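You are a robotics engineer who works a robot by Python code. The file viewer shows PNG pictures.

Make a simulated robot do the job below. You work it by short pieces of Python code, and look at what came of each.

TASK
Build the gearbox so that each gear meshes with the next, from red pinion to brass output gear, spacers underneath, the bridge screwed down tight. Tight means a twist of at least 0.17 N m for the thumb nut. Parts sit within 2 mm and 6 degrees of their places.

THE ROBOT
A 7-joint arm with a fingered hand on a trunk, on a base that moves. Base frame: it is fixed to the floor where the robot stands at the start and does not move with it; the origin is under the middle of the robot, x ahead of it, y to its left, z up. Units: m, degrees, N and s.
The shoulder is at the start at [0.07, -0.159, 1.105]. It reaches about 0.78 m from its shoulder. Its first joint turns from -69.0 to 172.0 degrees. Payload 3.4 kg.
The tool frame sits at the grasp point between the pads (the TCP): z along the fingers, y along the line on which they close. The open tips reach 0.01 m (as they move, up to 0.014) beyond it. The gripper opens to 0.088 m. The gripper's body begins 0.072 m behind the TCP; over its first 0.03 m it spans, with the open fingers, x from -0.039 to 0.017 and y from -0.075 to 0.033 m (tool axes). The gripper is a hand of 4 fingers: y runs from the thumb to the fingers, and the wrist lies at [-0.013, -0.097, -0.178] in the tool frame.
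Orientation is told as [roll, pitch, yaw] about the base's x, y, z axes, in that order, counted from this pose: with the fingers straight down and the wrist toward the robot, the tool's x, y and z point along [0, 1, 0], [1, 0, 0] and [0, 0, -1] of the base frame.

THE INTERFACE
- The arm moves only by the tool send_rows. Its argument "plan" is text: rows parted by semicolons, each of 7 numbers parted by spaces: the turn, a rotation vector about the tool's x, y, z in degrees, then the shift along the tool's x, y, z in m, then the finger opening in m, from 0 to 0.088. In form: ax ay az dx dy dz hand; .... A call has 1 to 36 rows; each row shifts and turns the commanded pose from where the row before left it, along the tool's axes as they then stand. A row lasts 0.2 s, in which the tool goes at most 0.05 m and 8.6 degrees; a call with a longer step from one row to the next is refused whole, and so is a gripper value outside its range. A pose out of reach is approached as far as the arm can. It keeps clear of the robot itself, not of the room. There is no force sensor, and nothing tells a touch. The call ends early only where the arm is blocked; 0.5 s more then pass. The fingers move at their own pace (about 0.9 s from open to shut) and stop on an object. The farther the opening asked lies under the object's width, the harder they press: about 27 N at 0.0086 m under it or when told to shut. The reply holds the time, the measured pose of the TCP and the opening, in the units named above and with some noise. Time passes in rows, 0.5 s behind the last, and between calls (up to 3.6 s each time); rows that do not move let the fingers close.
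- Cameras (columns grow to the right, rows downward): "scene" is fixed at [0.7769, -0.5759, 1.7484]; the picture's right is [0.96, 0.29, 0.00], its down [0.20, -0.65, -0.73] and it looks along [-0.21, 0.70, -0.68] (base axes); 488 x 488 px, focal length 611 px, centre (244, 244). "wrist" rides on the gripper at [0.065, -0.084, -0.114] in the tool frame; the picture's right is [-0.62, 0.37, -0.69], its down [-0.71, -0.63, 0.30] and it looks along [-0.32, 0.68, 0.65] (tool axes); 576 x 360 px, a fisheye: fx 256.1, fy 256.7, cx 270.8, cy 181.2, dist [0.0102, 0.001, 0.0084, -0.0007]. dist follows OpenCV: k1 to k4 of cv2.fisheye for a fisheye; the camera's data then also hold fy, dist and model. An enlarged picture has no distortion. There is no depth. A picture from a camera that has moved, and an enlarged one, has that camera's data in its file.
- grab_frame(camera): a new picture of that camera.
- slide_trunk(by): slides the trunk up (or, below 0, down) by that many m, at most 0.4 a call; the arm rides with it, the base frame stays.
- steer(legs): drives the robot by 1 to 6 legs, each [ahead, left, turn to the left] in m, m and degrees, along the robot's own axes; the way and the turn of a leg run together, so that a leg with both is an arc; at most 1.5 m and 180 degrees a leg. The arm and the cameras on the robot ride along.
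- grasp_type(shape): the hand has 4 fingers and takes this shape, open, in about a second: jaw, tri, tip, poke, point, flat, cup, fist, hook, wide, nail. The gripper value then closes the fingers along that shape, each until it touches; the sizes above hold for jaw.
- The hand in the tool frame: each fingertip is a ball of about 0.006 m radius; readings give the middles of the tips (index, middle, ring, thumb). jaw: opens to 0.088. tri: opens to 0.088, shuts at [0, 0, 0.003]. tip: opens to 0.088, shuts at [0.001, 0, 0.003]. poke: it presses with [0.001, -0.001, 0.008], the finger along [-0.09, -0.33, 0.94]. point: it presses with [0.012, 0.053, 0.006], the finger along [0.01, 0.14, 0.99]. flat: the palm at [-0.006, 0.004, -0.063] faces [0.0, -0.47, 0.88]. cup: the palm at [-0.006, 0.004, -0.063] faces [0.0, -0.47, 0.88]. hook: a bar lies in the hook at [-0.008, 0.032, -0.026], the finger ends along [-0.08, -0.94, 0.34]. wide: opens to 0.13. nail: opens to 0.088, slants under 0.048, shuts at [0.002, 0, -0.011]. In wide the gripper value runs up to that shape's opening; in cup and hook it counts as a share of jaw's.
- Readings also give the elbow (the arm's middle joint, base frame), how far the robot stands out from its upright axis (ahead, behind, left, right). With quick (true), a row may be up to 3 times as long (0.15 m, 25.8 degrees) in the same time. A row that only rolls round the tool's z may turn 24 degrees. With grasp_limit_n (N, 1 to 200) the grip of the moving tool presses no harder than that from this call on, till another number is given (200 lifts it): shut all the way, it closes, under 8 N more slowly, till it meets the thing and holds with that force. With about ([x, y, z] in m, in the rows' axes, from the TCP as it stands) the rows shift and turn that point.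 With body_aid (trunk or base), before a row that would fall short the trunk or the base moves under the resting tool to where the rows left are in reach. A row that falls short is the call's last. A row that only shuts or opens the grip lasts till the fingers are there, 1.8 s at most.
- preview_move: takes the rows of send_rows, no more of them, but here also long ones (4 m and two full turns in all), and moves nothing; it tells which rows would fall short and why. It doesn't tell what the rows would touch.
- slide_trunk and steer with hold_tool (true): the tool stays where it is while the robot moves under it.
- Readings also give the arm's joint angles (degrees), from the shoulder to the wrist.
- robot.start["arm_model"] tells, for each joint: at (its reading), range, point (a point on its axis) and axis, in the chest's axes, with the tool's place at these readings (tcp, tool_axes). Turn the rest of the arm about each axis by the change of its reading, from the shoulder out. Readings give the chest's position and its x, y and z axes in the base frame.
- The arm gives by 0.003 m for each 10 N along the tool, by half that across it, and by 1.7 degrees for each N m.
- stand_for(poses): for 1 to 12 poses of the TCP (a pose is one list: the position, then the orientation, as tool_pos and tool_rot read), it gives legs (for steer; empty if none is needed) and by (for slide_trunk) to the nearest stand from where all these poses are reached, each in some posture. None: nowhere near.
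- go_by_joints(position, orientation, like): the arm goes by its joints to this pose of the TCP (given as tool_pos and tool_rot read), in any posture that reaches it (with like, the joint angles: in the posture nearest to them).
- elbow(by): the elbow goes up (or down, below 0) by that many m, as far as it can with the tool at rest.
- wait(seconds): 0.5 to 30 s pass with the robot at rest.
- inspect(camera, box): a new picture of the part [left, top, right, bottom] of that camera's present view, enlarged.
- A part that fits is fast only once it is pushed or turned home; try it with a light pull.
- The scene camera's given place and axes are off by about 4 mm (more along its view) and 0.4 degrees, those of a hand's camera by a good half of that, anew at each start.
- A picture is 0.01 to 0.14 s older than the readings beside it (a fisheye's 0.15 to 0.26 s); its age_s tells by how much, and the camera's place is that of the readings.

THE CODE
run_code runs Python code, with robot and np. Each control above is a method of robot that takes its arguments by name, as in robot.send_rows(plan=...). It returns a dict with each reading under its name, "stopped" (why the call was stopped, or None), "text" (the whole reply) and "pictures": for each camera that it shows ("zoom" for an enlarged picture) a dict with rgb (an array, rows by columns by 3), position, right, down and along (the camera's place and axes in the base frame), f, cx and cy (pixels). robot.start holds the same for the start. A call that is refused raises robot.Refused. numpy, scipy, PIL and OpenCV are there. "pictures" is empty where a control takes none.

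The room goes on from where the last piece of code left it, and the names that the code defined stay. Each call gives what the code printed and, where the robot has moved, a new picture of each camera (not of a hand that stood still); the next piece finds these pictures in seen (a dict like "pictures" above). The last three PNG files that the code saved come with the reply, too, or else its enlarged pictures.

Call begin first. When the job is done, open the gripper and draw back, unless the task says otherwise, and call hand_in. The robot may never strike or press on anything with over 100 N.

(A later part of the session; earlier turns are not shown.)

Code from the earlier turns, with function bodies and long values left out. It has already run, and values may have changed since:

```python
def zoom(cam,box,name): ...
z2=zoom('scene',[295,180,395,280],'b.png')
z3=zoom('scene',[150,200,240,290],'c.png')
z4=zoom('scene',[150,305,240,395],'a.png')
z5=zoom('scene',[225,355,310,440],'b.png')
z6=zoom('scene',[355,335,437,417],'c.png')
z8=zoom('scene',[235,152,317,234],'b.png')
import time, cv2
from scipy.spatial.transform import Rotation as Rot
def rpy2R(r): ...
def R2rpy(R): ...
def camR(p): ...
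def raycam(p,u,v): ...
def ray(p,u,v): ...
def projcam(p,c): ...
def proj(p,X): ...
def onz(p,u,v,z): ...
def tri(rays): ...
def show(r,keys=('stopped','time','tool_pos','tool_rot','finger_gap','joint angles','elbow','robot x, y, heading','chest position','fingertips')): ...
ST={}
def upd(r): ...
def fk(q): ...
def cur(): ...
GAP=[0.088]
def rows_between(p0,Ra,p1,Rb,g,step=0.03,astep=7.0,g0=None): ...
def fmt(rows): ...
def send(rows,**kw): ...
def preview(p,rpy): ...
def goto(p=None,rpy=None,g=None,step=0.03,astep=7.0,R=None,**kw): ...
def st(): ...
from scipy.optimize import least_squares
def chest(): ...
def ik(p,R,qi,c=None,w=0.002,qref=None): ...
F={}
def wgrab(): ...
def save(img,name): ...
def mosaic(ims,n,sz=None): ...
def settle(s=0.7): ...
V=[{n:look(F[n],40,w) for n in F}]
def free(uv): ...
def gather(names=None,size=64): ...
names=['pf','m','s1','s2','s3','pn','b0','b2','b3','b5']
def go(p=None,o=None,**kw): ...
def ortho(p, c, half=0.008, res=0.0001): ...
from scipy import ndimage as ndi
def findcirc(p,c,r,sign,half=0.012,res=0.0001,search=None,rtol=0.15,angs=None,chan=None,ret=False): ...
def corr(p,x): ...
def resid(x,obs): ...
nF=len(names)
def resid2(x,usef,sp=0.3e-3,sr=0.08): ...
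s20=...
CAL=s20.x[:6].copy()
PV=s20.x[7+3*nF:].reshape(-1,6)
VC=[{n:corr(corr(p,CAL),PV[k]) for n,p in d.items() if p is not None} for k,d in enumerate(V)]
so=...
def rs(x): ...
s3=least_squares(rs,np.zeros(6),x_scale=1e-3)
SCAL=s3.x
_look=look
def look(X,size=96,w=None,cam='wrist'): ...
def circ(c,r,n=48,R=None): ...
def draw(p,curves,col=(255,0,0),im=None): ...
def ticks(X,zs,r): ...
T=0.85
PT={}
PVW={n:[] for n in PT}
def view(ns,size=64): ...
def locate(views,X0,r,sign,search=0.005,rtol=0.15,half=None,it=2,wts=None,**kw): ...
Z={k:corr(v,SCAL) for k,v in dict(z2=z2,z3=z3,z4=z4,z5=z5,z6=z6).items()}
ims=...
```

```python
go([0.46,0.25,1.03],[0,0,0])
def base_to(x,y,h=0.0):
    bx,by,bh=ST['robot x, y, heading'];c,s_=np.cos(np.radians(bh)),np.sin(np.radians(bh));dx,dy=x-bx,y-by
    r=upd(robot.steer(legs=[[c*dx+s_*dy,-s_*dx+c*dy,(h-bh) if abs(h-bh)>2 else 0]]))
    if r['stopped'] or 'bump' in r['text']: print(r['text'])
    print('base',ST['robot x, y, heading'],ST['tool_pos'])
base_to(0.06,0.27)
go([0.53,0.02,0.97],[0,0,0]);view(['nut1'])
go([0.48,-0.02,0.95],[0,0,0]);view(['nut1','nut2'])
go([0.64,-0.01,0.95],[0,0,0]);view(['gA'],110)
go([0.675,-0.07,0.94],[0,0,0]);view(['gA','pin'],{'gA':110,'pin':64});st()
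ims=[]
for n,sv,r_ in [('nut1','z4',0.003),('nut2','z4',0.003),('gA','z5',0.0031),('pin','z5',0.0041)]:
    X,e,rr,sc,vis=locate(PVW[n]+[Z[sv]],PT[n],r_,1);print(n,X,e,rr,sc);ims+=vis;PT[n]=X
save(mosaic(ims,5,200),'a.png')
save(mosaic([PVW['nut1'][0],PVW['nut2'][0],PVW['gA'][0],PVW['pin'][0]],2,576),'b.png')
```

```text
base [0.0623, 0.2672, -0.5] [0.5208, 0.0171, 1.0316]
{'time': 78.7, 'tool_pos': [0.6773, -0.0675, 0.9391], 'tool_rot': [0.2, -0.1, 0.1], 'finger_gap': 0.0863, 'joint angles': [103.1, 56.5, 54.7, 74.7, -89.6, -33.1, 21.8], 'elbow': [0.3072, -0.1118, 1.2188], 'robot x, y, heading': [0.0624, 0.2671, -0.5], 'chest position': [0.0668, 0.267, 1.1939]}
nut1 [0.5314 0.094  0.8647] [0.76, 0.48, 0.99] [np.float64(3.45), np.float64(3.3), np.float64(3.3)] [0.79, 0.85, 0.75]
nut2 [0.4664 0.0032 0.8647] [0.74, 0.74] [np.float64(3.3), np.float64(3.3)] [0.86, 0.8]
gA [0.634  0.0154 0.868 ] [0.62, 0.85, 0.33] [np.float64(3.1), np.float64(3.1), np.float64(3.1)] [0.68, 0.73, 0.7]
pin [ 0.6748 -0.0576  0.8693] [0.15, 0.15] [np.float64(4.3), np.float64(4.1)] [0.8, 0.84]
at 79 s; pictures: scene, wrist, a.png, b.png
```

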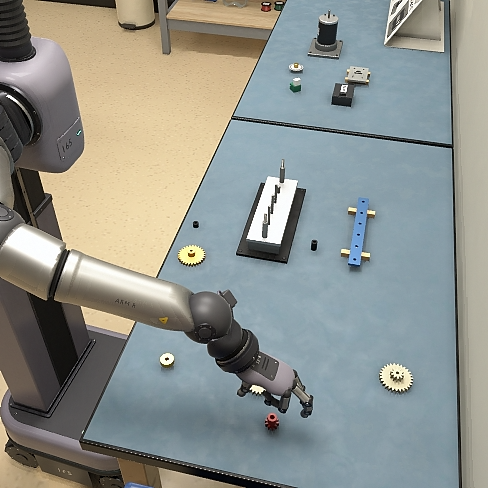

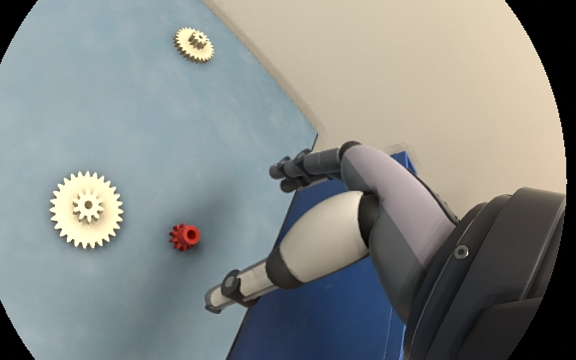

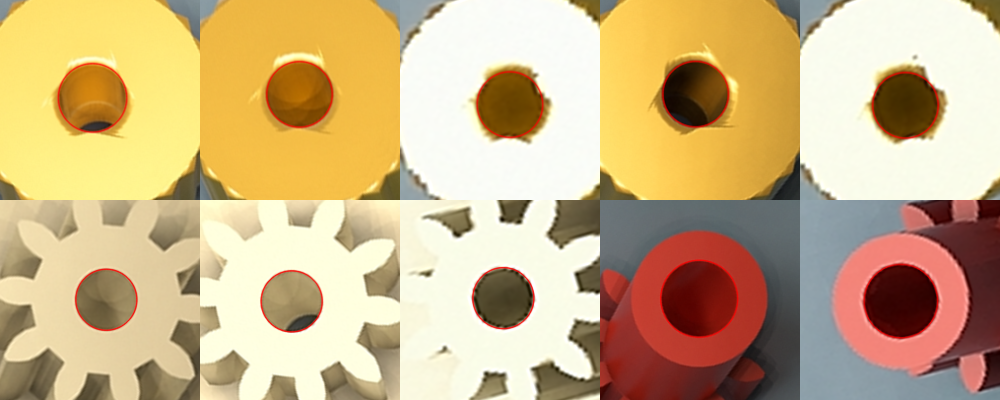

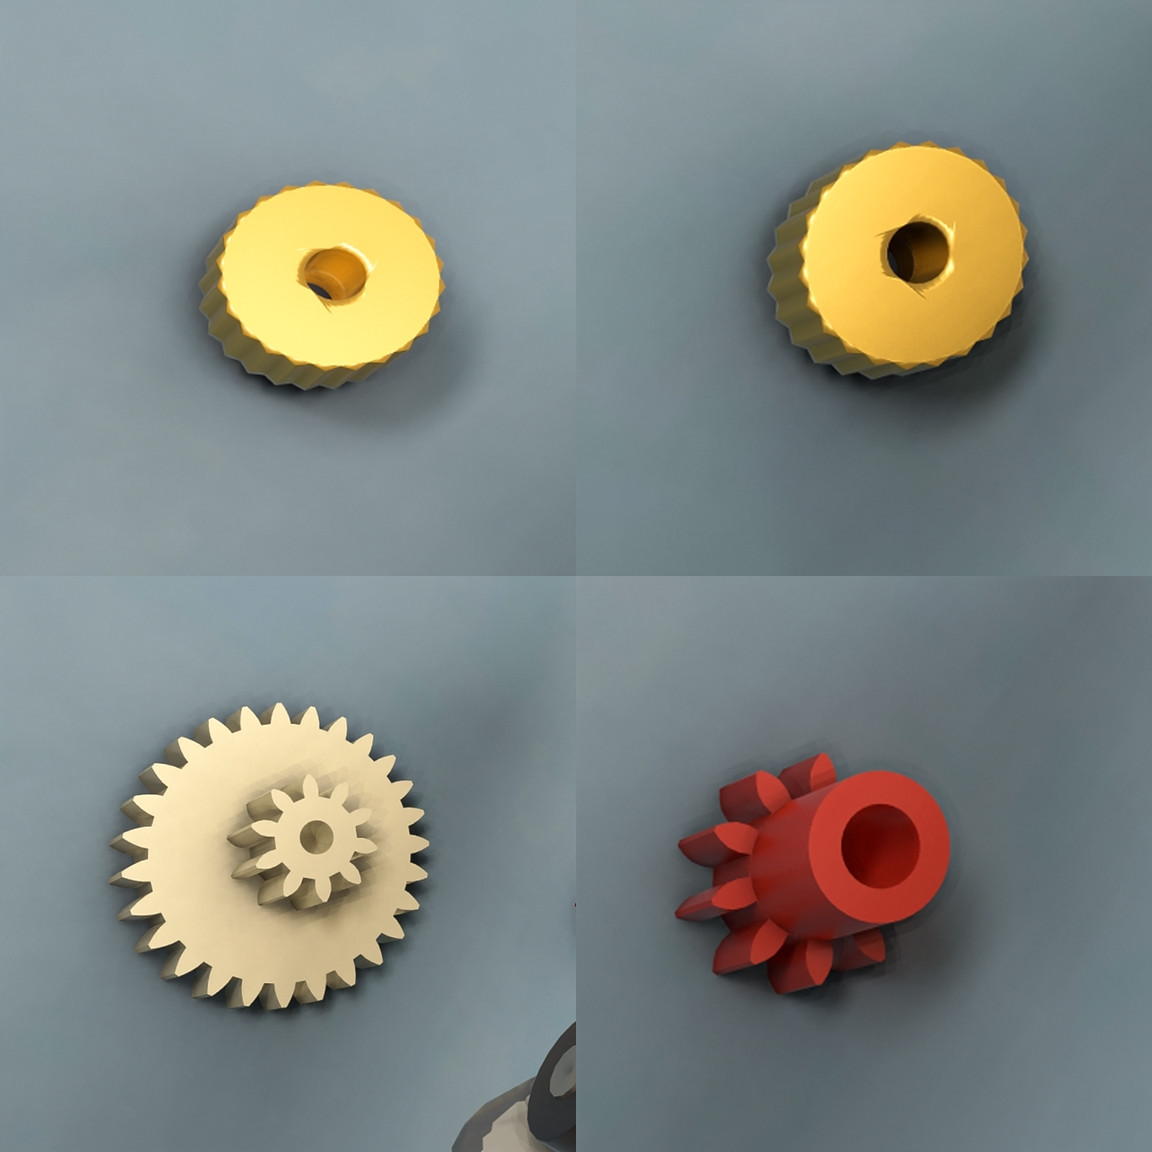

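```python
def sample(p,X):
    uv=(proj(p,X)-0.5).astype(np.float32)
    return cv2.remap(np.ascontiguousarray(p['rgb']),uv[None,:,0],uv[None,:,1],cv2.INTER_LINEAR)[0].astype(float)
def teeth(p,c,r,N=None,angs=None,chan=lambda a:a.mean(1)):
    th=np.radians(np.arange(0,360,0.5) if angs is None else np.array(angs,float))
    g=0
    for rr in (r-0.0004,r,r+0.0004):
        g=g+chan(sample(p,np.c_[c[0]+rr*np.cos(th),c[1]+rr*np.sin(th),c[2]+0*th]))
    g=g-ndi.uniform_filter1d(g,int(round(2*np.pi/(N or 12)/(th[1]-th[0]))),mode='wrap' if angs is None else 'reflect')
    if N is None:
        A={n:abs(np.sum(g*np.exp(1j*n*th))) for n in range(7,40)};N=max(A,key=A.get)
    z=np.sum(g*np.exp(1j*N*th))
    return N,(np.degrees(np.angle(z))/N)%(360/N),abs(z)/len(th)/3
PT['gB'],e,rr,sc,vis=locate([Z['z6']],[*PT['gB'][:2],0.868],0.0031,1);print(PT['gB'])
for n,p in [('gA',PVW['gA'][1]),('gA',Z['z5']),('gB',Z['z6']),('brass',PVW['brass'][0])]:
    print(n,teeth(p,[*PT[n][:2],0.858],0.027),teeth(p,PT[n],0.0095))
ims=[]
for n,p in [('gA',PVW['gA'][1]),('gA',Z['z5']),('gB',Z['z6'])]:
    ims.append(draw(p,ticks(PT[n],[0.868,0.858],0.012)+ticks(PT[n],[0.85,0.858],0.029)))
ims.append(draw(PVW['pin'][0],ticks(PT['pin'],[0.85,0.858],0.012)+ticks(PT['pin'],[0.8693,0.858],0.0075)))
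ims.append(draw(PVW['nut2'][0],ticks(PT['nut2'],[0.85,0.8647],0.012)))
ims.append(draw(Z['z4'],ticks(PT['nut2'],[0.85,0.8647],0.012)+ticks(PT['nut1'],[0.85,0.8647],0.012)))
save(mosaic(ims,3,488),'a.png')
def grip(g,n=1,**kw):
    r=send([[0,0,0,0,0,0,g]]*n,**kw);return r
for g in (0.05,0.03,0.024,0.014):
    r=grip(g,2);print(g,r['finger_gap'],r['fingertips'])
```

```text
[0.8603 0.0891 0.868 ]
gA (27, np.float64(5.076260178691045), np.float64(30.43474057335126)) (10, np.float64(10.334558213941351), np.float64(19.472754371893124))
gA (28, np.float64(2.4789598127761616), np.float64(27.153833647612274)) (10, np.float64(11.960567919427202), np.float64(25.70287946253796))
gB (28, np.float64(6.789491875994927), np.float64(25.661802717484747)) (10, np.float64(29.21301977977658), np.float64(25.715417183212978))
brass (27, np.float64(11.245070611707522), np.float64(22.383354767795183)) (9, np.float64(12.230159042533804), np.float64(0.5791084947702685))
0.05 0.0497 [[0.0067, 0.0311, 0.0028], [-0.0069, 0.0308, 0.0029], [-0.0203, -0.0059, -0.0459], [0.0003, -0.0311, 0.0036]]
0.03 0.0285 [[0.0074, 0.0204, 0.0042], [-0.0073, 0.0202, 0.0027], [-0.0204, -0.0067, -0.0471], [-0.0005, -0.0204, 0.0028]]
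0.024 0.0255 [[0.0071, 0.0169, 0.0032], [-0.0069, 0.0181, 0.0033], [-0.0206, -0.0059, -0.0466], [0.0002, -0.0178, 0.0018]]
0.014 0.0127 [[0.0085, 0.0128, 0.0022], [-0.0063, 0.0115, 0.0034], [-0.0211, -0.006, -0.0469], [-0.0003, -0.0107, 0.0024]]
at 83 s; pictures: scene, wrist, a.png
```

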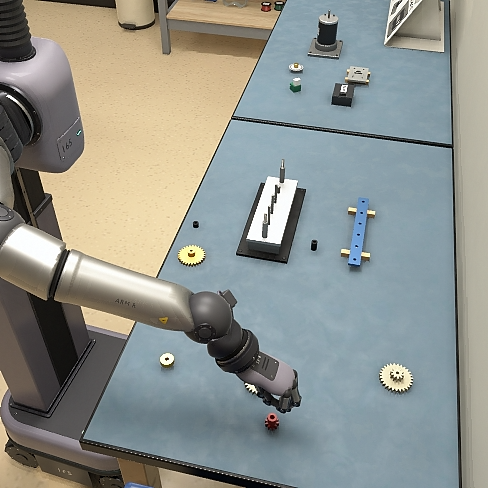

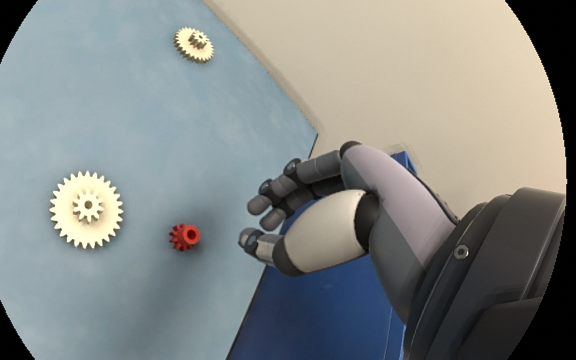

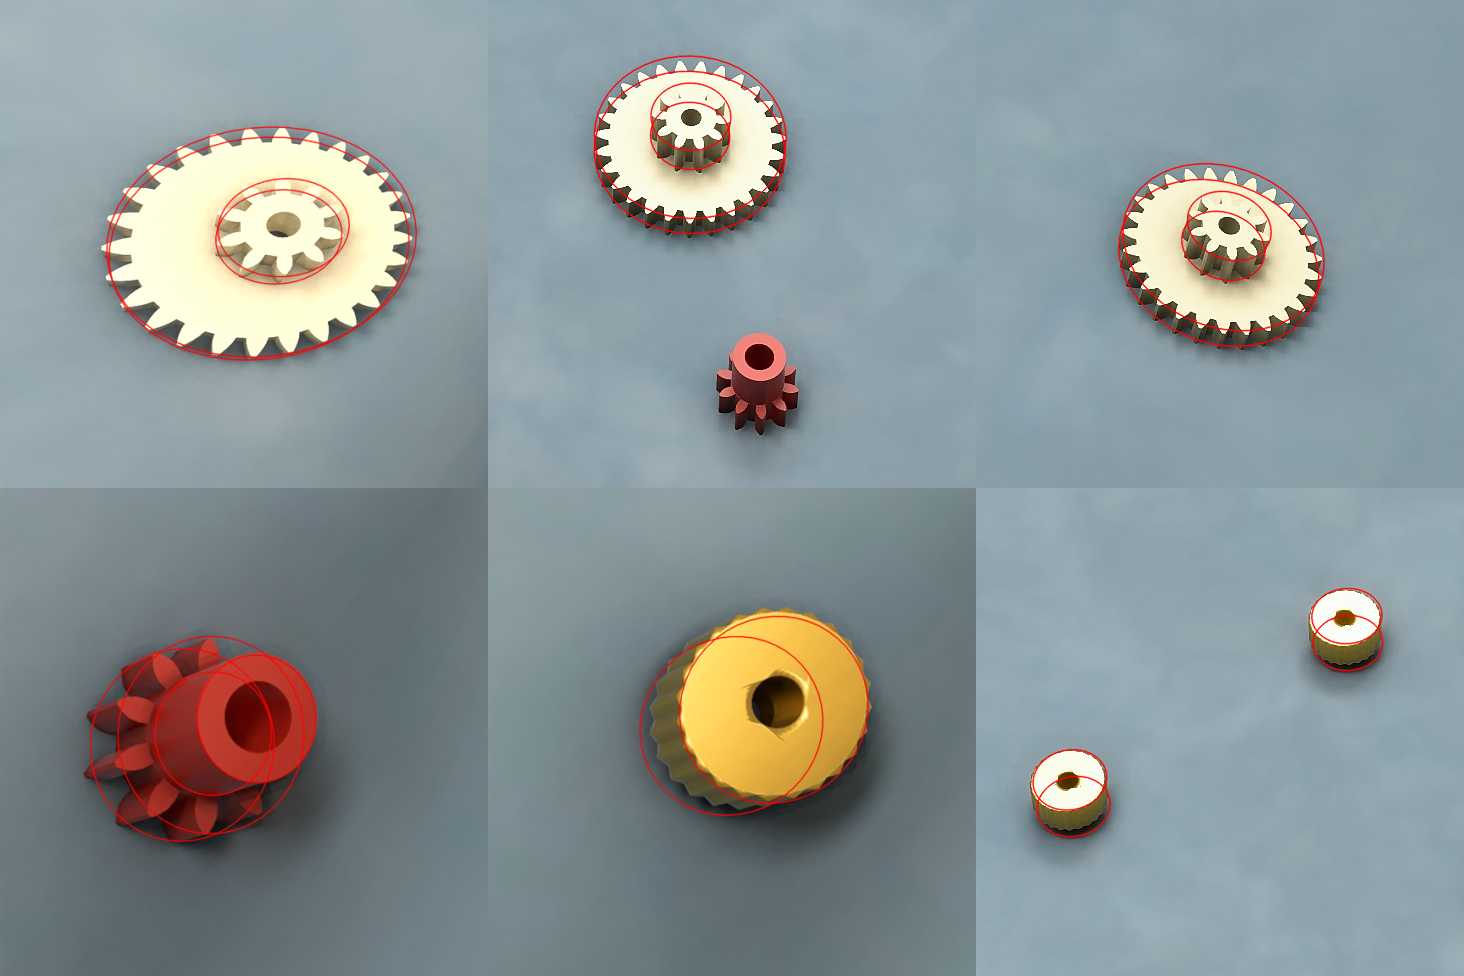

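```python
grip(0.034,2)
def err(p,R):
    p0,Ra=cur();return (np.array(p)-p0)*1000,np.degrees(Rot.from_matrix(R@Ra.T).as_rotvec())
def fine(p,o=None,R=None,tol=0.25,atol=0.25,n=5,verbose=False,step=0.01):
    R=R if R is not None else rpy2R(o)
    for i in range(n):
        go(p,R=R,step=step);settle(0.5)
        e,a=err(p,R)
        if verbose: print(i,e.round(2),a.round(2))
        if np.abs(e).max()<tol and np.abs(a).max()<atol: break
    return e,a
Rz0=rpy2R([0,0,0])
tg=PT['pin']-Rz0@np.array([0.0004,0.001,0]);tg[2]=0.895
fine(tg,[0,0,0],verbose=True)
for d in ([0.0005,0,0],[0.0005,0,0],[-0.0005,0,0],[-0.0005,0,0],[0,0.0005,0],[0,-0.0005,0],[0,0,0.0005],[0,0,-0.0005]):
    p0,_=cur();send([[0,0,0,*d,GAP[0]]]);settle(0.5);print(d,(Rz0.T@(cur()[0]-p0)*1000).round(2),ST['tool_rot'])
p=look(PT['pin'],96);X,e,rr,sc,vis=locate([p],PT['pin'],0.0041,1);print(X,rr,sc);save(p,'a.png')
```

```text
0 [ 1.26  2.84 -2.3 ] [ 0.1 -0.1 -0.2]
1 [-0.64 -0.06  0.6 ] [ 0.1 -0.1 -0.2]
2 [ 0.56 -0.56 -0.2 ] [-0.1  0.   0.3]
3 [ 0.06 -0.56 -0.1 ] [-0.2 -0.  -0.2]
4 [-0.54  1.04 -0.2 ] [0.3 0.1 0.3]
[0.0005, 0, 0] [0.7 0.4 1.5] [-0.3, -0.1, -0.3]
[0.0005, 0, 0] [ 1.  -1.5 -2.3] [-0.3, -0.1, -0.3]
[-0.0005, 0, 0] [-1.7  0.4  0.4] [-0.3, -0.1, -0.3]
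[-0.0005, 0, 0] [ 0.  -0.1  0.1] [-0.3, -0.1, -0.3]
[0, 0.0005, 0] [-0.4  1.6  0.2] [-0.3, -0.1, -0.3]
[0, -0.0005, 0] [ 1.1 -1.3  0.6] [-0.3, -0.1, -0.3]
[0, 0, 0.0005] [-0.2  0.6  0.1] [-0.3, -0.1, -0.3]
[0, 0, -0.0005] [ 0.1 -0.1  0. ] [-0.3, -0.1, -0.3]
[ 0.671  -0.055   0.8693] [np.float64(3.89)] [0.19]
at 99 s; pictures: scene, wrist, a.png
```

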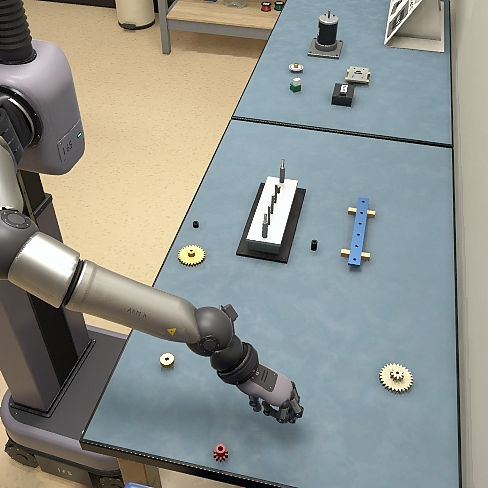

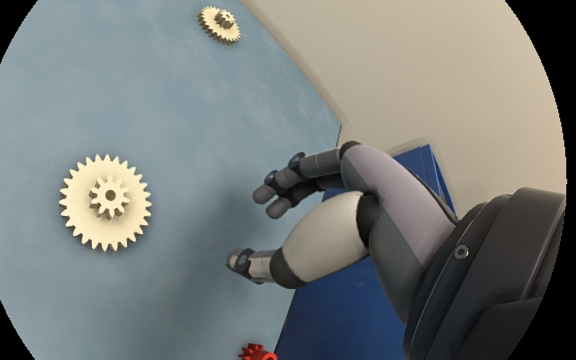

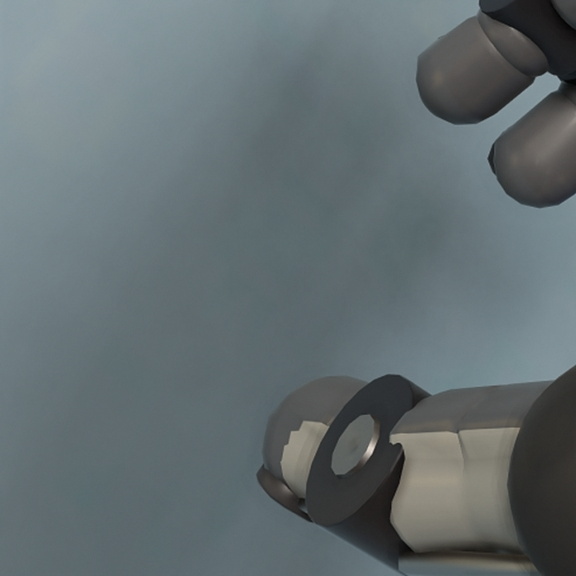

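```python
print(ST)
print(tg,PT['pin'])
sc_=corr(robot.grab_frame(camera='scene')['pictures']['scene'],SCAL)
X=onz(sc_,221,448,0.869);print(X)
p=look(X,82,cam='scene');save(p,'a.png')
p2=look(cur()[0],100,cam='scene');save(p2,'b.png')
```

```text
{'stopped': None, 'time': 99.3, 'tool_pos': [0.6743, -0.0584, 0.8946], 'tool_rot': [-0.3, -0.1, -0.3], 'finger_gap': 0.0319, 'shape': 'tri', 'fingertips': [[0.0079, 0.0223, 0.0027], [-0.0069, 0.0227, 0.0026], [-0.0211, -0.006, -0.0469], [-0.0002, -0.0242, 0.0022]], 'joint angles': [99.8, 53.7, 51.1, 74.3, -94.4, -27.4, 29.1], 'elbow': [0.3161, -0.1062, 1.2029], 'trunk travel left (down, up)': [-0.814, 0.026], 'robot x, y, heading': [0.0624, 0.2671, -0.5], 'stands out': [0.665, 0.241, 0.265, 0.445], 'chest position': [0.0664, 0.2659, 1.1906], 'chest axes': [[0.9999, -0.0102, -0.0008], [0.0102, 0.9999, 0.0016], [0.0008, -0.0016, 1.0]], 'out of reach, approached as far as the arm can': "row 4 (row 4: the arm would meet the robot's body; short by 0.01 m and 0.0 degrees)", "joints allow a turn about the tool's z of": [100.0, 0.0]}
[ 0.6738 -0.058   0.895 ] [ 0.6748 -0.0576  0.8693]
[ 0.6117 -0.1329  0.869 ]
at 99 s; pictures: a.png, b.png
```

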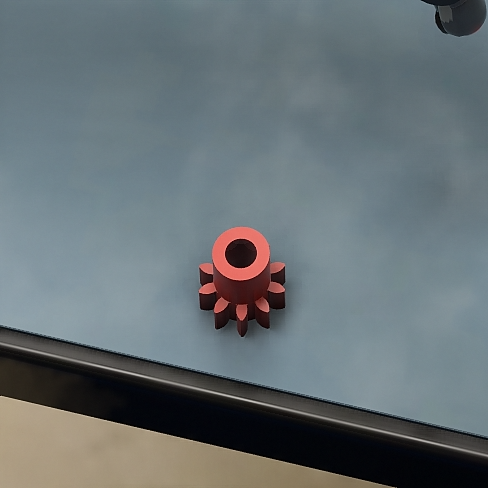

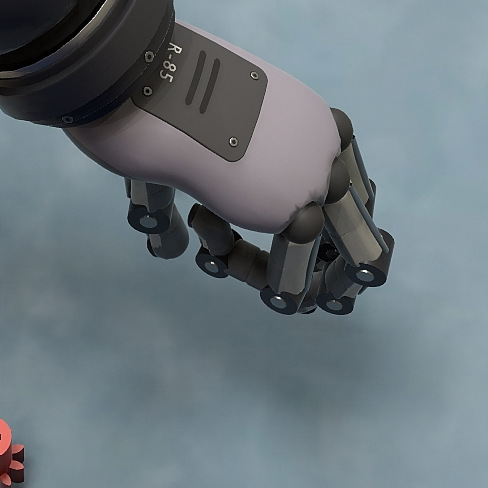

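```python
def tipsW():
    t,R=cur();return np.array(ST['fingertips'])@R.T+t
def balls(p):
    return [circ(c,0.006,R=camR(p)) for c in tipsW()]
pw=look(cur()[0],96)
save(mosaic([draw(p2,balls(p2)),draw(pw,balls(pw))],2,576),'a.png')
Xn,e,rr,sc,vis=locate([p],X,0.0041,1);print(Xn,rr,sc)
red=lambda a:a[:,0]-a[:,2]
print(teeth(Z['z5'],[*PT['pin'][:2],0.857],0.0095,10,angs=np.arange(180,400,.5),chan=lambda a:a[:,0]),teeth(p,[*Xn[:2],0.857],0.0095,10,angs=np.arange(180,400,.5),chan=lambda a:a[:,0]))
for n in PT:
    if n!='pin':
        q=look(PT[n],82,cam='scene');print(n,(locate([q],PT[n],0.0031,1)[0]-PT[n])*1000)
```

```text
[ 0.6112 -0.1341  0.869 ] [np.float64(4.1)] [0.85]
(10, np.float64(2.2046438031131776), np.float64(35.463551462848415)) (10, np.float64(0.09354711516581163), np.float64(36.986436635161375))
gA [-6.2253  0.524   0.    ]
gB [0.0007 0.0272 0.    ]
nut1 [-2.0669  4.9358  0.    ]
nut2 [-0.5066 -0.491   0.    ]
brass [-0.4515 -0.4774  0.    ]
spS [-0.3691 -0.6577  0.    ]
spL [ 0.1334 -0.1645  0.    ]
at 99 s; pictures: a.png
```

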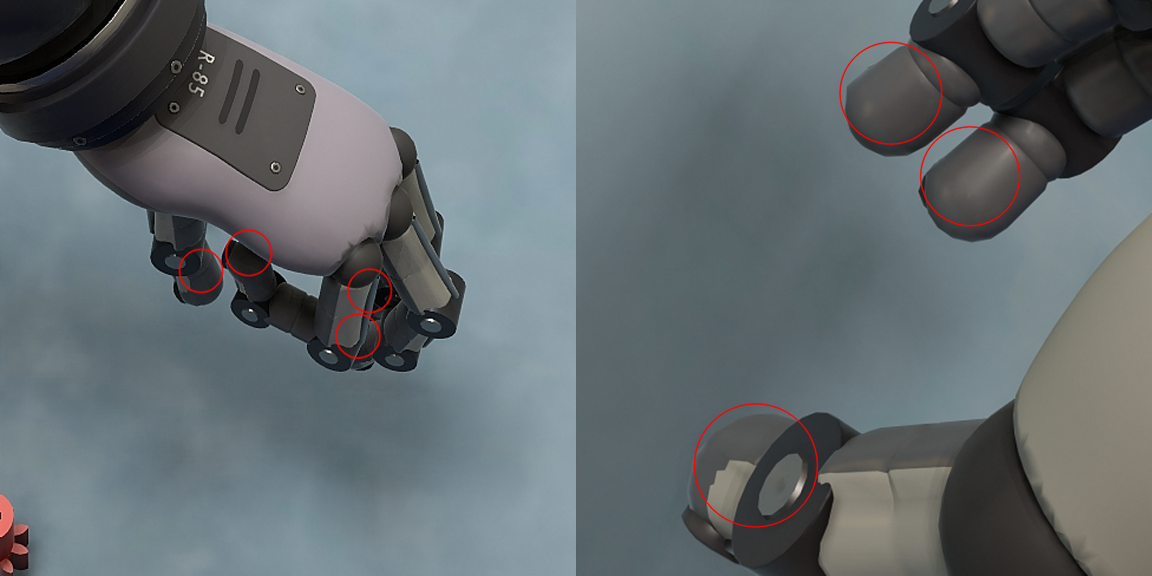

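```python
PT['pin']=np.array([Xn[0],Xn[1],0.8693])
go([0.674,-0.058,0.94],[0,0,0],step=0.01);go([0.615,-0.135,0.94],[0,0,0],step=0.015);settle()
def exp(rows):
    p0,Ra=cur();c0=np.array(ST['chest position']);send(rows);p1=cur()[0];settle(0.5);p2_=cur()[0];settle(1.0)
    print((np.sum(np.array(rows)[:,3:6],0)*1000).round(2),len(rows),'->',(Rz0.T@(p1-p0)*1000).round(1),(Rz0.T@(p2_-p0)*1000).round(1),(Rz0.T@(cur()[0]-p0)*1000).round(1),ST['tool_rot'],ST['joint angles'],ST['chest position'])
for d in ([0,0,0],[0,0,0],[0,0,0],[0.0005,0,0],[0.0005,0,0],[0.0005,0,0],[-0.0005,0,0],[-0.0005,0,0],[0,0.0005,0],[0,0.0005,0],[0,-0.0005,0],[0,0,0.0005],[0,0,0.0005],[0,0,0.002],[0,0,0.002],[0,0,-0.002],[0,0,0]):
    exp([[0,0,0,*d,GAP[0]]])
```

```text
[0. 0. 0.] 1 -> [0.1 0.  0. ] [0.1 0.1 0. ] [0.1 0.1 0. ] [0.3, 0.1, 0.2] [110.1, 72.2, 51.3, 83.0, -87.8, -35.0, 10.7] [0.0659, 0.2655, 1.1877]
[0. 0. 0.] 1 -> [0. 0. 0.] [0. 0. 0.] [0. 0. 0.] [0.3, 0.1, 0.2] [110.1, 72.2, 51.3, 83.0, -87.8, -35.0, 10.7] [0.0659, 0.2655, 1.1877]
[0. 0. 0.] 1 -> [0. 0. 0.] [0. 0. 0.] [0. 0. 0.] [0.3, 0.1, 0.2] [110.1, 72.2, 51.3, 83.0, -87.8, -35.0, 10.7] [0.0659, 0.2655, 1.1877]
[0.5 0.  0. ] 1 -> [0. 0. 0.] [0. 0. 0.] [ 0.  -0.1  0. ] [0.3, 0.1, 0.2] [110.1, 72.2, 51.3, 83.0, -87.8, -35.0, 10.7] [0.0659, 0.2655, 1.1877]
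[0.5 0.  0. ] 1 -> [ 1.7 -0.2 -0.3] [ 1.6 -0.3 -0.3] [ 1.6 -0.2 -0.3] [0.3, 0.1, 0.2] [110.3, 72.4, 51.2, 83.4, -88.1, -35.1, 11.0] [0.0659, 0.2655, 1.1877]
[0.5 0.  0. ] 1 -> [0. 0. 0.] [0. 0. 0.] [0. 0. 0.] [0.3, 0.1, 0.2] [110.3, 72.4, 51.2, 83.4, -88.1, -35.1, 11.0] [0.0659, 0.2655, 1.1877]
[-0.5  0.   0. ] 1 -> [0. 0. 0.] [-0.3  0.4 -0.2] [-0.2  0.4 -0.2] [0.3, 0.1, 0.2] [110.3, 72.3, 51.2, 83.2, -88.0, -35.1, 10.9] [0.0659, 0.2655, 1.1877]
[-0.5  0.   0. ] 1 -> [0. 0. 0.] [-0.1  0.   0. ] [0. 0. 0.] [0.3, 0.1, 0.2] [110.3, 72.3, 51.2, 83.2, -88.0, -35.1, 10.9] [0.0659, 0.2655, 1.1877]
[0.  0.5 0. ] 1 -> [-0.1  0.   0. ] [-0.1  0.   0. ] [0. 0. 0.] [0.3, 0.1, 0.2] [110.3, 72.3, 51.2, 83.2, -88.0, -35.1, 10.9] [0.0659, 0.2655, 1.1877]
[0.  0.5 0. ] 1 -> [ 0.2  0.1 -0.7] [ 0.2  0.1 -0.7] [ 0.2  0.1 -0.7] [0.3, 0.1, 0.2] [110.1, 72.0, 51.3, 82.9, -87.7, -35.0, 10.8] [0.0659, 0.2655, 1.1877]
[ 0.  -0.5  0. ] 1 -> [0. 0. 0.] [0. 0. 0.] [0. 0. 0.] [0.3, 0.1, 0.2] [110.1, 72.0, 51.3, 82.9, -87.7, -35.0, 10.8] [0.0659, 0.2655, 1.1877]
[0.  0.  0.5] 1 -> [-0.6  0.7  0.7] [-0.6  0.6  0.6] [-0.6  0.6  0.6] [0.3, 0.1, 0.2] [110.2, 72.2, 51.2, 83.0, -87.8, -35.0, 10.7] [0.0659, 0.2655, 1.1877]
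[0.  0.  0.5] 1 -> [-0.1  0.1  0.3] [-0.3  0.5  0.2] [-0.2  0.5  0.2] [0.3, 0.1, 0.2] [110.2, 72.3, 51.1, 83.2, -88.0, -34.9, 10.9] [0.0659, 0.2655, 1.1877]
[0. 0. 2.] 1 -> [ 1.  -0.4  3.1] [ 0.9 -1.2  3. ] [ 1.  -1.1  2.9] [0.3, 0.1, 0.2] [109.8, 72.0, 51.0, 82.9, -87.7, -34.4, 10.8] [0.0659, 0.2655, 1.1877]
[0. 0. 2.] 1 -> [-1.   2.   0.8] [-0.8  0.4  1.4] [-0.8  0.5  1.3] [0.3, 0.1, 0.2] [109.6, 71.8, 50.9, 82.7, -87.6, -34.1, 10.7] [0.0659, 0.2655, 1.1877]
[ 0.  0. -2.] 1 -> [-0.2 -1.3 -1.8] [-0.2 -1.1 -1.8] [-0.1 -1.1 -1.8] [0.3, 0.1, 0.2] [110.0, 72.1, 50.9, 82.9, -87.7, -34.5, 10.8] [0.0659, 0.2655, 1.1877]
[0. 0. 0.] 1 -> [-0.1  0.   0. ] [0. 0. 0.] [-0.1  0.   0. ] [0.3, 0.1, 0.2] [110.0, 72.1, 50.9, 82.9, -87.7, -34.5, 10.8] [0.0659, 0.2655, 1.1877]
at 136 s; pictures: scene, wrist
```

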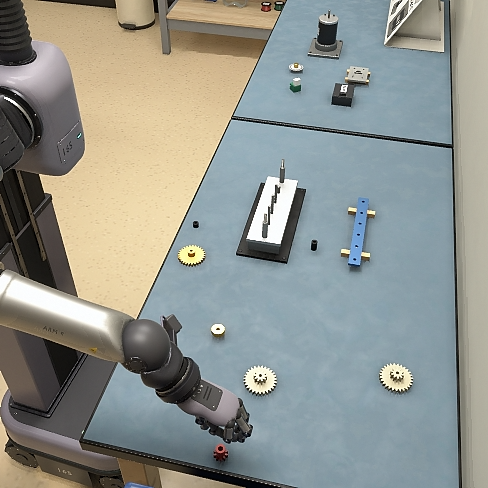

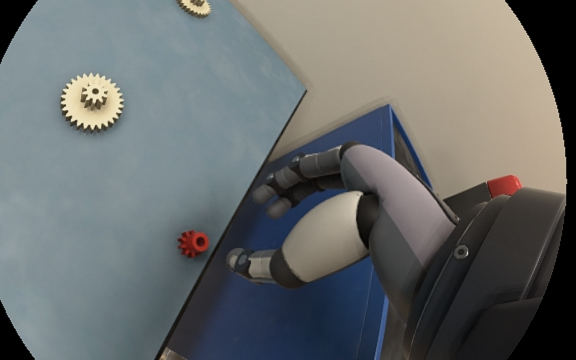

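```python
def trunk(by):
    r=upd(robot.slide_trunk(by=float(by)))
    if r['stopped']: print('TRUNK',r['text'])
    return r
for by in (-0.001,-0.001,-0.002,-0.005,-0.01,0.002,0.005,0.012):
    p0,_=cur();t0=ST['time'];trunk(by);p1=cur()[0];t1=ST['time'];settle(0.5)
    print(by,((p1-p0)*1000).round(1),((cur()[0]-p0)*1000).round(1),ST['tool_rot'],ST['joint angles'],ST['chest position'],round(t1-t0,1))
```

```text
-0.001 [ 1.2 -0.5 -0.2] [ 1.3 -0.4 -0.4] [0.3, 0.1, 0.2] [108.7, 72.1, 52.1, 82.7, -88.0, -34.4, 10.8] [0.065, 0.2656, 1.1904] 0.6
-0.001 [-0.4  0.9 -0.1] [-0.4  0.9 -0.3] [0.3, 0.1, 0.2] [108.5, 72.0, 52.0, 82.6, -87.9, -34.2, 10.7] [0.065, 0.2656, 1.1904] 0.7
-0.002 [ 0.1  0.1 -3.3] [ 0.2 -0.1 -3.3] [0.3, 0.1, 0.2] [105.8, 72.6, 55.5, 82.7, -89.2, -34.9, 11.0] [0.065, 0.2656, 1.1902] 0.9
-0.005 [-0.7  0.4 -5. ] [-0.7  0.7 -5. ] [0.3, 0.1, 0.2] [106.4, 72.3, 54.6, 82.5, -88.8, -34.6, 10.9] [0.0663, 0.2661, 1.1836] 0.6
-0.01 [ -0.5   0.8 -10.9] [ -0.2   0.6 -11.1] [0.3, 0.1, 0.2] [107.6, 72.2, 53.2, 82.7, -88.5, -34.4, 10.9] [0.0657, 0.2653, 1.1737] 1.0
0.002 [ 0.9 -0.8  3.2] [ 0.8 -0.9  3.1] [0.3, 0.1, 0.2] [107.9, 72.3, 53.2, 82.7, -88.4, -34.7, 10.8] [0.0657, 0.2653, 1.1737] 0.7
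0.005 [0.4 0.6 3.5] [0.4 0.6 3.7] [0.3, 0.1, 0.2] [108.2, 72.3, 53.0, 82.9, -88.5, -34.7, 10.9] [0.0659, 0.2657, 1.1789] 0.8
0.012 [-0.4  0.1 13.5] [-0.2  0.  13.5] [0.3, 0.1, 0.2] [107.5, 72.3, 53.6, 82.7, -88.6, -34.7, 10.9] [0.0656, 0.2656, 1.1898] 0.7
at 146 s; pictures: scene, wrist
```

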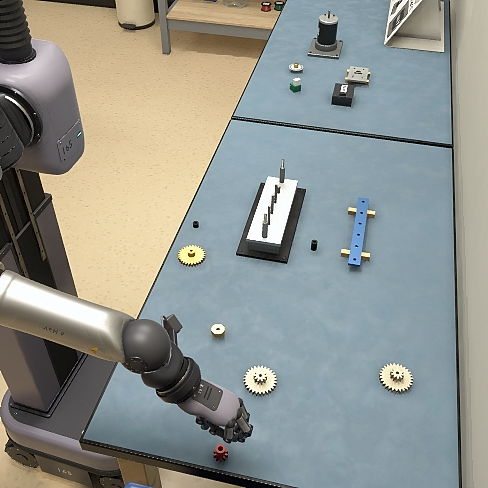

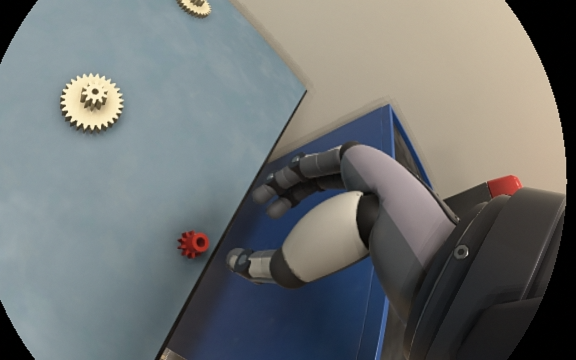

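```python
go([0.615,-0.135,0.975],[0,0,0],step=0.01);settle()
p00=cur()[0]
for n,dz in [(4,0.0005)]*6+[(1,0.002)]*5+[(10,0.0002)]*5+[(3,0.002)]*3:
    send([[0,0,0,0,0,dz,GAP[0]]]*n);a_=cur()[0];settle(0.5)
    print(n,dz,((a_-p00)*1000).round(1),((cur()[0]-p00)*1000).round(1),ST['tool_rot'],ST['joint angles'],ST['chest position'])
```

```text
4 0.0005 [ 0.6  0.6 -1.3] [-0.3 -0.1 -2.4] [0.0, 0.0, -0.3] [112.6, 73.7, 54.3, 84.3, -89.3, -40.3, 11.2] [0.0656, 0.2655, 1.1898]
4 0.0005 [ 0.9 -0.4 -3.7] [ 0.9 -0.4 -3.8] [0.0, 0.0, -0.3] [112.4, 73.4, 54.2, 84.0, -89.1, -40.0, 11.1] [0.0656, 0.2655, 1.1898]
4 0.0005 [ 0.9 -0.1 -4.7] [ 1.3 -0.2 -4.5] [0.0, 0.0, -0.3] [112.2, 73.4, 54.1, 84.1, -89.2, -39.7, 11.2] [0.0656, 0.2655, 1.1898]
4 0.0005 [-0.3  1.4 -7. ] [ 0.2  1.3 -6.9] [0.0, 0.0, -0.3] [112.0, 73.3, 53.9, 84.0, -89.3, -39.3, 11.4] [0.0656, 0.2655, 1.1898]
4 0.0005 [ 0.2  0.5 -8.7] [ 0.6  1.5 -9. ] [0.0, 0.0, -0.3] [111.9, 73.3, 53.8, 84.1, -89.4, -39.1, 11.5] [0.0656, 0.2655, 1.1898]
4 0.0005 [  1.5   0.7 -11.6] [  1.7   0.8 -11.7] [0.0, 0.0, -0.3] [111.6, 73.2, 53.6, 84.0, -89.3, -38.7, 11.5] [0.0656, 0.2655, 1.1898]
1 0.002 [  0.9   0.5 -13.8] [  1.    0.5 -13.9] [0.0, 0.0, -0.3] [111.3, 73.1, 53.5, 83.8, -89.3, -38.3, 11.5] [0.0656, 0.2655, 1.1898]
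1 0.002 [  0.9  -0.2 -16.1] [  0.9  -0.2 -16.2] [0.0, 0.0, -0.3] [111.1, 72.9, 53.4, 83.6, -89.2, -38.0, 11.5] [0.0656, 0.2655, 1.1898]
1 0.002 [  1.5  -0.4 -16.7] [  1.5  -0.4 -16.9] [0.0, 0.0, -0.3] [110.8, 72.8, 53.3, 83.5, -89.1, -37.6, 11.4] [0.0656, 0.2655, 1.1898]
1 0.002 [  0.7  -0.1 -19.5] [  0.6  -0.2 -19.7] [0.0, 0.0, -0.3] [110.7, 72.9, 53.1, 83.5, -89.2, -37.3, 11.5] [0.0656, 0.2655, 1.1898]
1 0.002 [  0.9  -0.6 -22. ] [  0.9  -0.3 -22.2] [0.0, 0.0, -0.3] [110.4, 72.7, 52.9, 83.5, -89.3, -36.8, 11.7] [0.0656, 0.2655, 1.1898]
10 0.0002 [ -1.    0.7 -24. ] [ -0.9   0.6 -24.1] [0.0, 0.0, -0.3] [110.2, 72.7, 52.8, 83.5, -89.3, -36.5, 11.7] [0.0656, 0.2655, 1.1898]
10 0.0002 [  1.2   0.5 -27.1] [  1.2   0.6 -27.2] [0.0, 0.0, -0.3] [109.9, 72.5, 52.7, 83.2, -89.1, -36.1, 11.6] [0.0656, 0.2655, 1.1898]
10 0.0002 [  0.8   1.2 -28.8] [  0.7   1.2 -28.9] [0.0, 0.0, -0.3] [109.7, 72.4, 52.5, 83.2, -89.3, -35.8, 11.9] [0.0656, 0.2655, 1.1898]
10 0.0002 [  0.6   0.6 -29.7] [  0.6   0.6 -29.8] [0.0, 0.0, -0.3] [109.5, 72.4, 52.4, 83.1, -89.2, -35.5, 11.8] [0.0656, 0.2655, 1.1898]
10 0.0002 [  1.8   1.5 -30.8] [  1.8   1.5 -30.8] [0.0, 0.0, -0.3] [109.4, 72.3, 52.3, 83.3, -89.4, -35.3, 12.1] [0.0656, 0.2655, 1.1898]
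3 0.002 [  1.9  -0.5 -36.5] [  1.8  -0.5 -36.6] [0.0, 0.0, -0.3] [108.6, 71.9, 51.9, 82.7, -89.1, -34.2, 12.0] [0.0657, 0.2655, 1.1898]
3 0.002 [  1.5   0.3 -42.7] [  1.7   0.5 -42.9] [0.0, 0.0, -0.3] [107.9, 71.6, 51.5, 82.6, -89.2, -33.2, 12.3] [0.0656, 0.2655, 1.1898]
3 0.002 [  1.3   0.1 -49.1] [  1.4   0.2 -49.1] [0.0, 0.0, -0.3] [107.0, 71.1, 51.2, 81.8, -88.7, -31.9, 12.0] [0.0656, 0.2655, 1.1898]
at 181 s; pictures: scene, wrist
```

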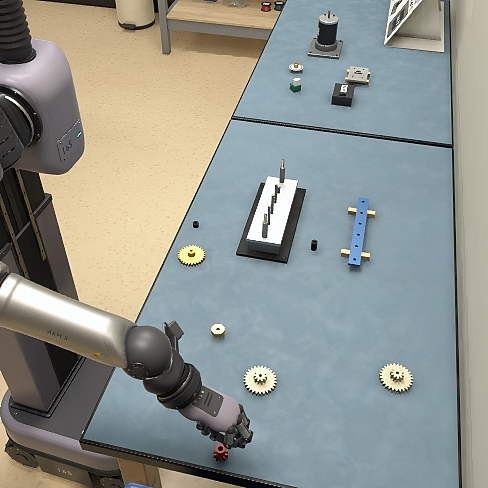

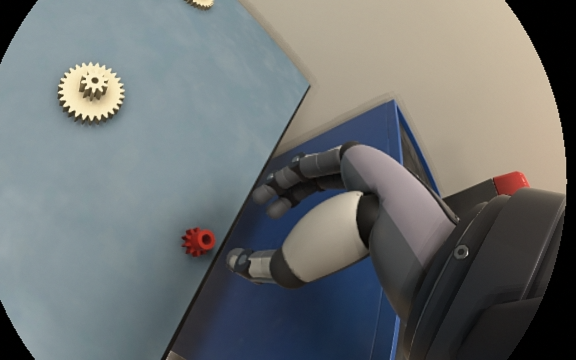

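```python
p00=cur()[0];Xp=PT['pin'].copy();rec=[]
for i in range(12):
    send([[0,0,0,0,0,0.002*(1 if i<6 else -1),GAP[0]]]);settle(0.5)
    p=look(Xp,64);X,e,rr,sc,vis=locate([p],Xp,0.0042,1,it=1,rtol=0.03)
    cp,cR=chest();fkp=cp+cR@fk(ST['joint angles'])[0]
    rec.append(np.r_[(cur()[0]-p00)*1000,(X-Xp)[:2]*1000,(fkp-cur()[0])*1000]);print(rec[-1].round(2),sc,ST['tool_rot'])
save(p,'a.png')
```

```text
[-1.7   0.6  -3.   -0.26 -0.05  0.58  0.87  0.04] [0.84] [0.0, 0.0, -0.3]
[-0.5  -0.1  -6.8   1.2   0.07 -0.45  0.85  1.75] [0.82] [0.0, 0.0, -0.3]
[-0.4   0.3  -6.    0.5   1.33  0.26  0.74 -0.43] [0.83] [0.0, 0.0, -0.3]
[ 0.1   0.2  -8.2   0.92 -0.46 -0.64  0.43 -0.56] [0.82] [0.0, 0.0, -0.3]
[ -1.1    1.7  -11.     0.9   -0.58   0.26  -0.14  -0.68] [0.83] [0.0, 0.0, -0.3]
[ -1.4   -0.8  -12.7    0.41  -0.37   0.03   1.6   -0.7 ] [0.84] [0.0, 0.0, -0.3]
[ -0.8    0.2  -11.2    3.04  -1.11  -0.6    0.62  -0.42] [0.77] [0.0, 0.0, -0.3]
[-0.9  -0.9  -9.3   0.23 -1.03  0.07  1.2   0.24] [0.83] [0.0, 0.0, -0.3]
[-1.5  -0.1  -7.1   0.23 -1.93  0.19  0.78  0.12] [0.82] [0.0, 0.0, -0.3]
[-1.3  -0.7  -4.    0.96 -0.78  0.53  0.87 -0.42] [0.81] [0.0, 0.0, -0.3]
[-1.3  -0.6  -2.    1.46 -0.79  0.85  1.67 -0.63] [0.8] [0.0, 0.0, -0.3]
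[-0.3  -0.3  -0.8   2.15 -0.98 -0.23  1.41 -0.06] [0.78] [0.0, 0.0, -0.3]
at 194 s; pictures: scene, wrist, a.png
```

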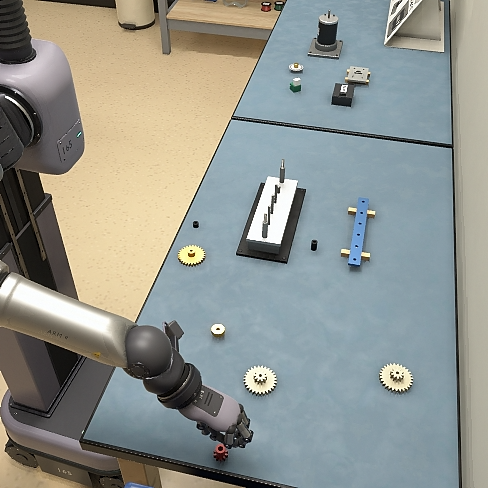

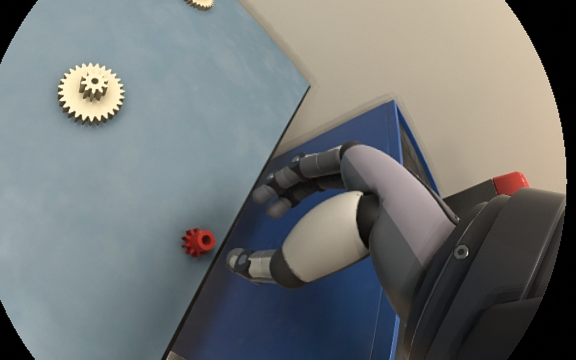

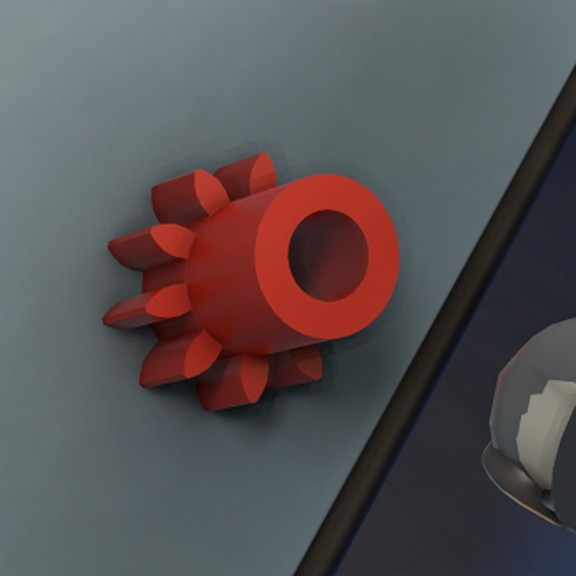

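```python
pa=look(PT['gA'],64);XA=locate([pa],PT['gA'],0.0031,1,it=1)[0];print(XA-PT['gA'])
Rfix=camR(pa)
def truepos():
    w=wgrab();out=[]
    for X0,r_ in((Xp,0.0042),(PT['gA'],0.0031)):
        p=look(X0,64,w);X=locate([p],X0,r_,1,it=1,rtol=0.03)[0]
        d=Rfix@camR(p).T@(X-p['position']);out.append((X0,d/np.linalg.norm(d)))
    return tri(out),p
c00=None;cmd=np.zeros(3)
for d in [[0,0,0.002]]*4+[[0.0005,0,0]]*3+[[0,0.0005,0]]*3+[[0,0,-0.002]]*3:
    send([[0,0,0,*d,GAP[0]]]);settle(0.5);cmd+=Rz0@d
    (c_,e),p=truepos()
    if c00 is None: c00=c_-cmd;r00=p['position']-cmd;t00=cur()[0]-cmd
    print((cmd*1000).round(1),'vision',((c_-c00-cmd)*1000).round(2),e,'camread',((p['position']-r00-cmd)*1000).round(1),'toolread',((cur()[0]-t00-cmd)*1000).round(1))
save(np.zeros((8,8,3),np.uint8),'a.png')
```

```text
[0.0021 0.0018 0.    ]
[ 0.  0. -2.] vision [ 0.  0. -0.] [0.18, 0.18] camread [ 0.  0. -0.] toolread [ 0.  0. -0.]
[ 0.  0. -4.] vision [ 0.07  1.01 -0.11] [0.19, 0.19] camread [ 0.9  2.5 -1.1] toolread [-0.4  0.5 -0.8]
[ 0.  0. -6.] vision [-0.49  0.47  0.35] [0.17, 0.17] camread [0.3 0.9 0.5] toolread [-1.6 -0.3  0.2]
[ 0.  0. -8.] vision [0.72 0.5  0.35] [0.2, 0.2] camread [ 0.5  1.2 -1.1] toolread [-0.2  0.1  0.5]
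[ 0.   0.5 -8. ] vision [0.78 1.06 0.38] [0.19, 0.19] camread [ 1.6  1.4 -0.3] toolread [0.4 0.2 0.3]
[ 0.  1. -8.] vision [0.72 0.49 0.41] [0.19, 0.19] camread [ 1.6  3.2 -0.2] toolread [1.5 0.2 1.1]
[ 0.   1.5 -8. ] vision [0.78 0.88 0.49] [0.19, 0.19] camread [ 1.6  2.9 -0.1] toolread [ 1.6 -0.1  1.1]
[ 0.5  1.5 -8. ] vision [0.24 0.82 0.45] [0.2, 0.2] camread [ 1.1  2.8 -0.1] toolread [ 1.  -0.2  1.1]
[ 1.   1.5 -8. ] vision [-0.26  0.84  0.46] [0.2, 0.2] camread [ 0.6  2.9 -0.1] toolread [ 0.5 -0.1  1.1]
[ 1.5  1.5 -8. ] vision [0.53 0.95 0.43] [0.2, 0.2] camread [ 0.6  1.9 -0.5] toolread [-0.4  0.3 -0. ]
[ 1.5  1.5 -6. ] vision [ 0.85  0.93 -0.5 ] [0.2, 0.2] camread [ 1.2  1.5 -1.7] toolread [ 0.1  1.  -1.5]
[ 1.5  1.5 -4. ] vision [-0.2   1.58 -0.46] [0.19, 0.19] camread [ 1.4  1.2 -1.7] toolread [-1.8  1.6 -1.1]
[ 1.5  1.5 -2. ] vision [ 0.1   1.36 -0.28] [0.19, 0.19] camread [ 1.6  2.7 -0.7] toolread [ 0.4  1.1 -0. ]
at 207 s; pictures: scene, wrist, a.png
```

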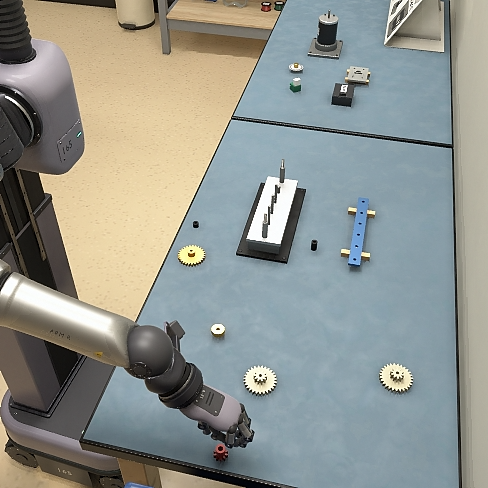

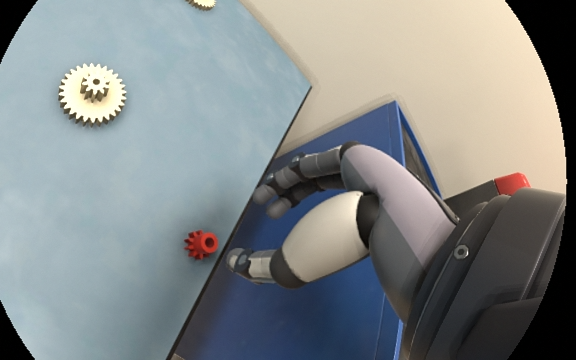

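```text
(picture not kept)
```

```python
mt=[];mr=[]
for d in V:
    p=next(iter(d.values()));t,R=p['tool'];mt.append(R.T@(p['position']-t));mr.append(R.T@camR(p))
for n in PVW:
    for p in PVW[n]:
        t,R=p['tool'];Rc=camR(p)@Rot.from_rotvec(CAL[3:]).as_matrix().T;mt.append(R.T@(p['position']-Rc@CAL[:3]-t));mr.append(R.T@Rc)
mt=np.array(mt);MR0=Rot.from_matrix(np.array(mr)).mean().as_matrix();MT0=mt.mean(0)
print(MT0,mt.std(0)*1000);print(MR0.T);print(np.degrees(np.array([Rot.from_matrix(m@MR0.T).as_rotvec() for m in mr])).std(0))
MT=MT0+MR0@CAL[:3];MR=MR0@Rot.from_rotvec(CAL[3:]).as_matrix();print(MT)
def intool(p):
    q=dict(p);q['position']=MT;q['right'],q['down'],q['along']=MR.T;return q
ims=[]
for g in (0.088,0.05,0.02,0.034):
    grip(g,3);settle(0.5);w=wgrab();ft=np.array(ST['fingertips']);print(g,ST['finger_gap'],ST['fingertips'])
    u,v=proj(intool(w),np.array([0,0,0.]));sz=190 if g>0.06 else 130 if g>0.04 else 100
    l,t=int(u-sz/2-10),int(v-sz/2)
    p=intool(robot.inspect(camera='wrist',box=[l,t,l+sz,t+sz])['pictures']['zoom'])
    cs=[]
    for c_ in ft[[0,1,3]]:
        d=(c_-MT)/np.linalg.norm(c_-MT);e1=np.cross(d,[0,0,1]);e1/=np.linalg.norm(e1);cs.append(circ(c_,0.006,R=np.c_[e1,np.cross(d,e1),d]))
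    ims.append(draw(p,cs))
save(mosaic(ims,2,576),'a.png')
```

```text
[ 0.0642 -0.0843 -0.1143] [0.8495 0.7825 0.9845]
[[-0.6198  0.3681 -0.693 ]
 [-0.7146 -0.6297  0.3046]
 [-0.3243  0.684   0.6534]]
[0.0586 0.0847 0.0754]
[ 0.0644 -0.0856 -0.1158]
0.088 0.0822 [[0.0077, 0.0491, 0.003], [-0.0074, 0.0501, 0.0048], [-0.0211, -0.006, -0.0469], [-0.0007, -0.0516, 0.0008]]
0.05 0.05 [[0.0068, 0.031, 0.0043], [-0.0069, 0.0316, 0.0035], [-0.0208, -0.0067, -0.0457], [0.0002, -0.0311, 0.0027]]
0.02 0.0191 [[0.0066, 0.0139, 0.0025], [-0.0061, 0.0163, 0.0038], [-0.0208, -0.0067, -0.0457], [-0.0007, -0.0159, 0.0021]]
0.034 0.0322 [[0.0071, 0.0228, 0.0035], [-0.0071, 0.0238, 0.0041], [-0.0208, -0.0067, -0.0457], [-0.0007, -0.0231, 0.002]]
at 219 s; pictures: scene, wrist, a.png
```

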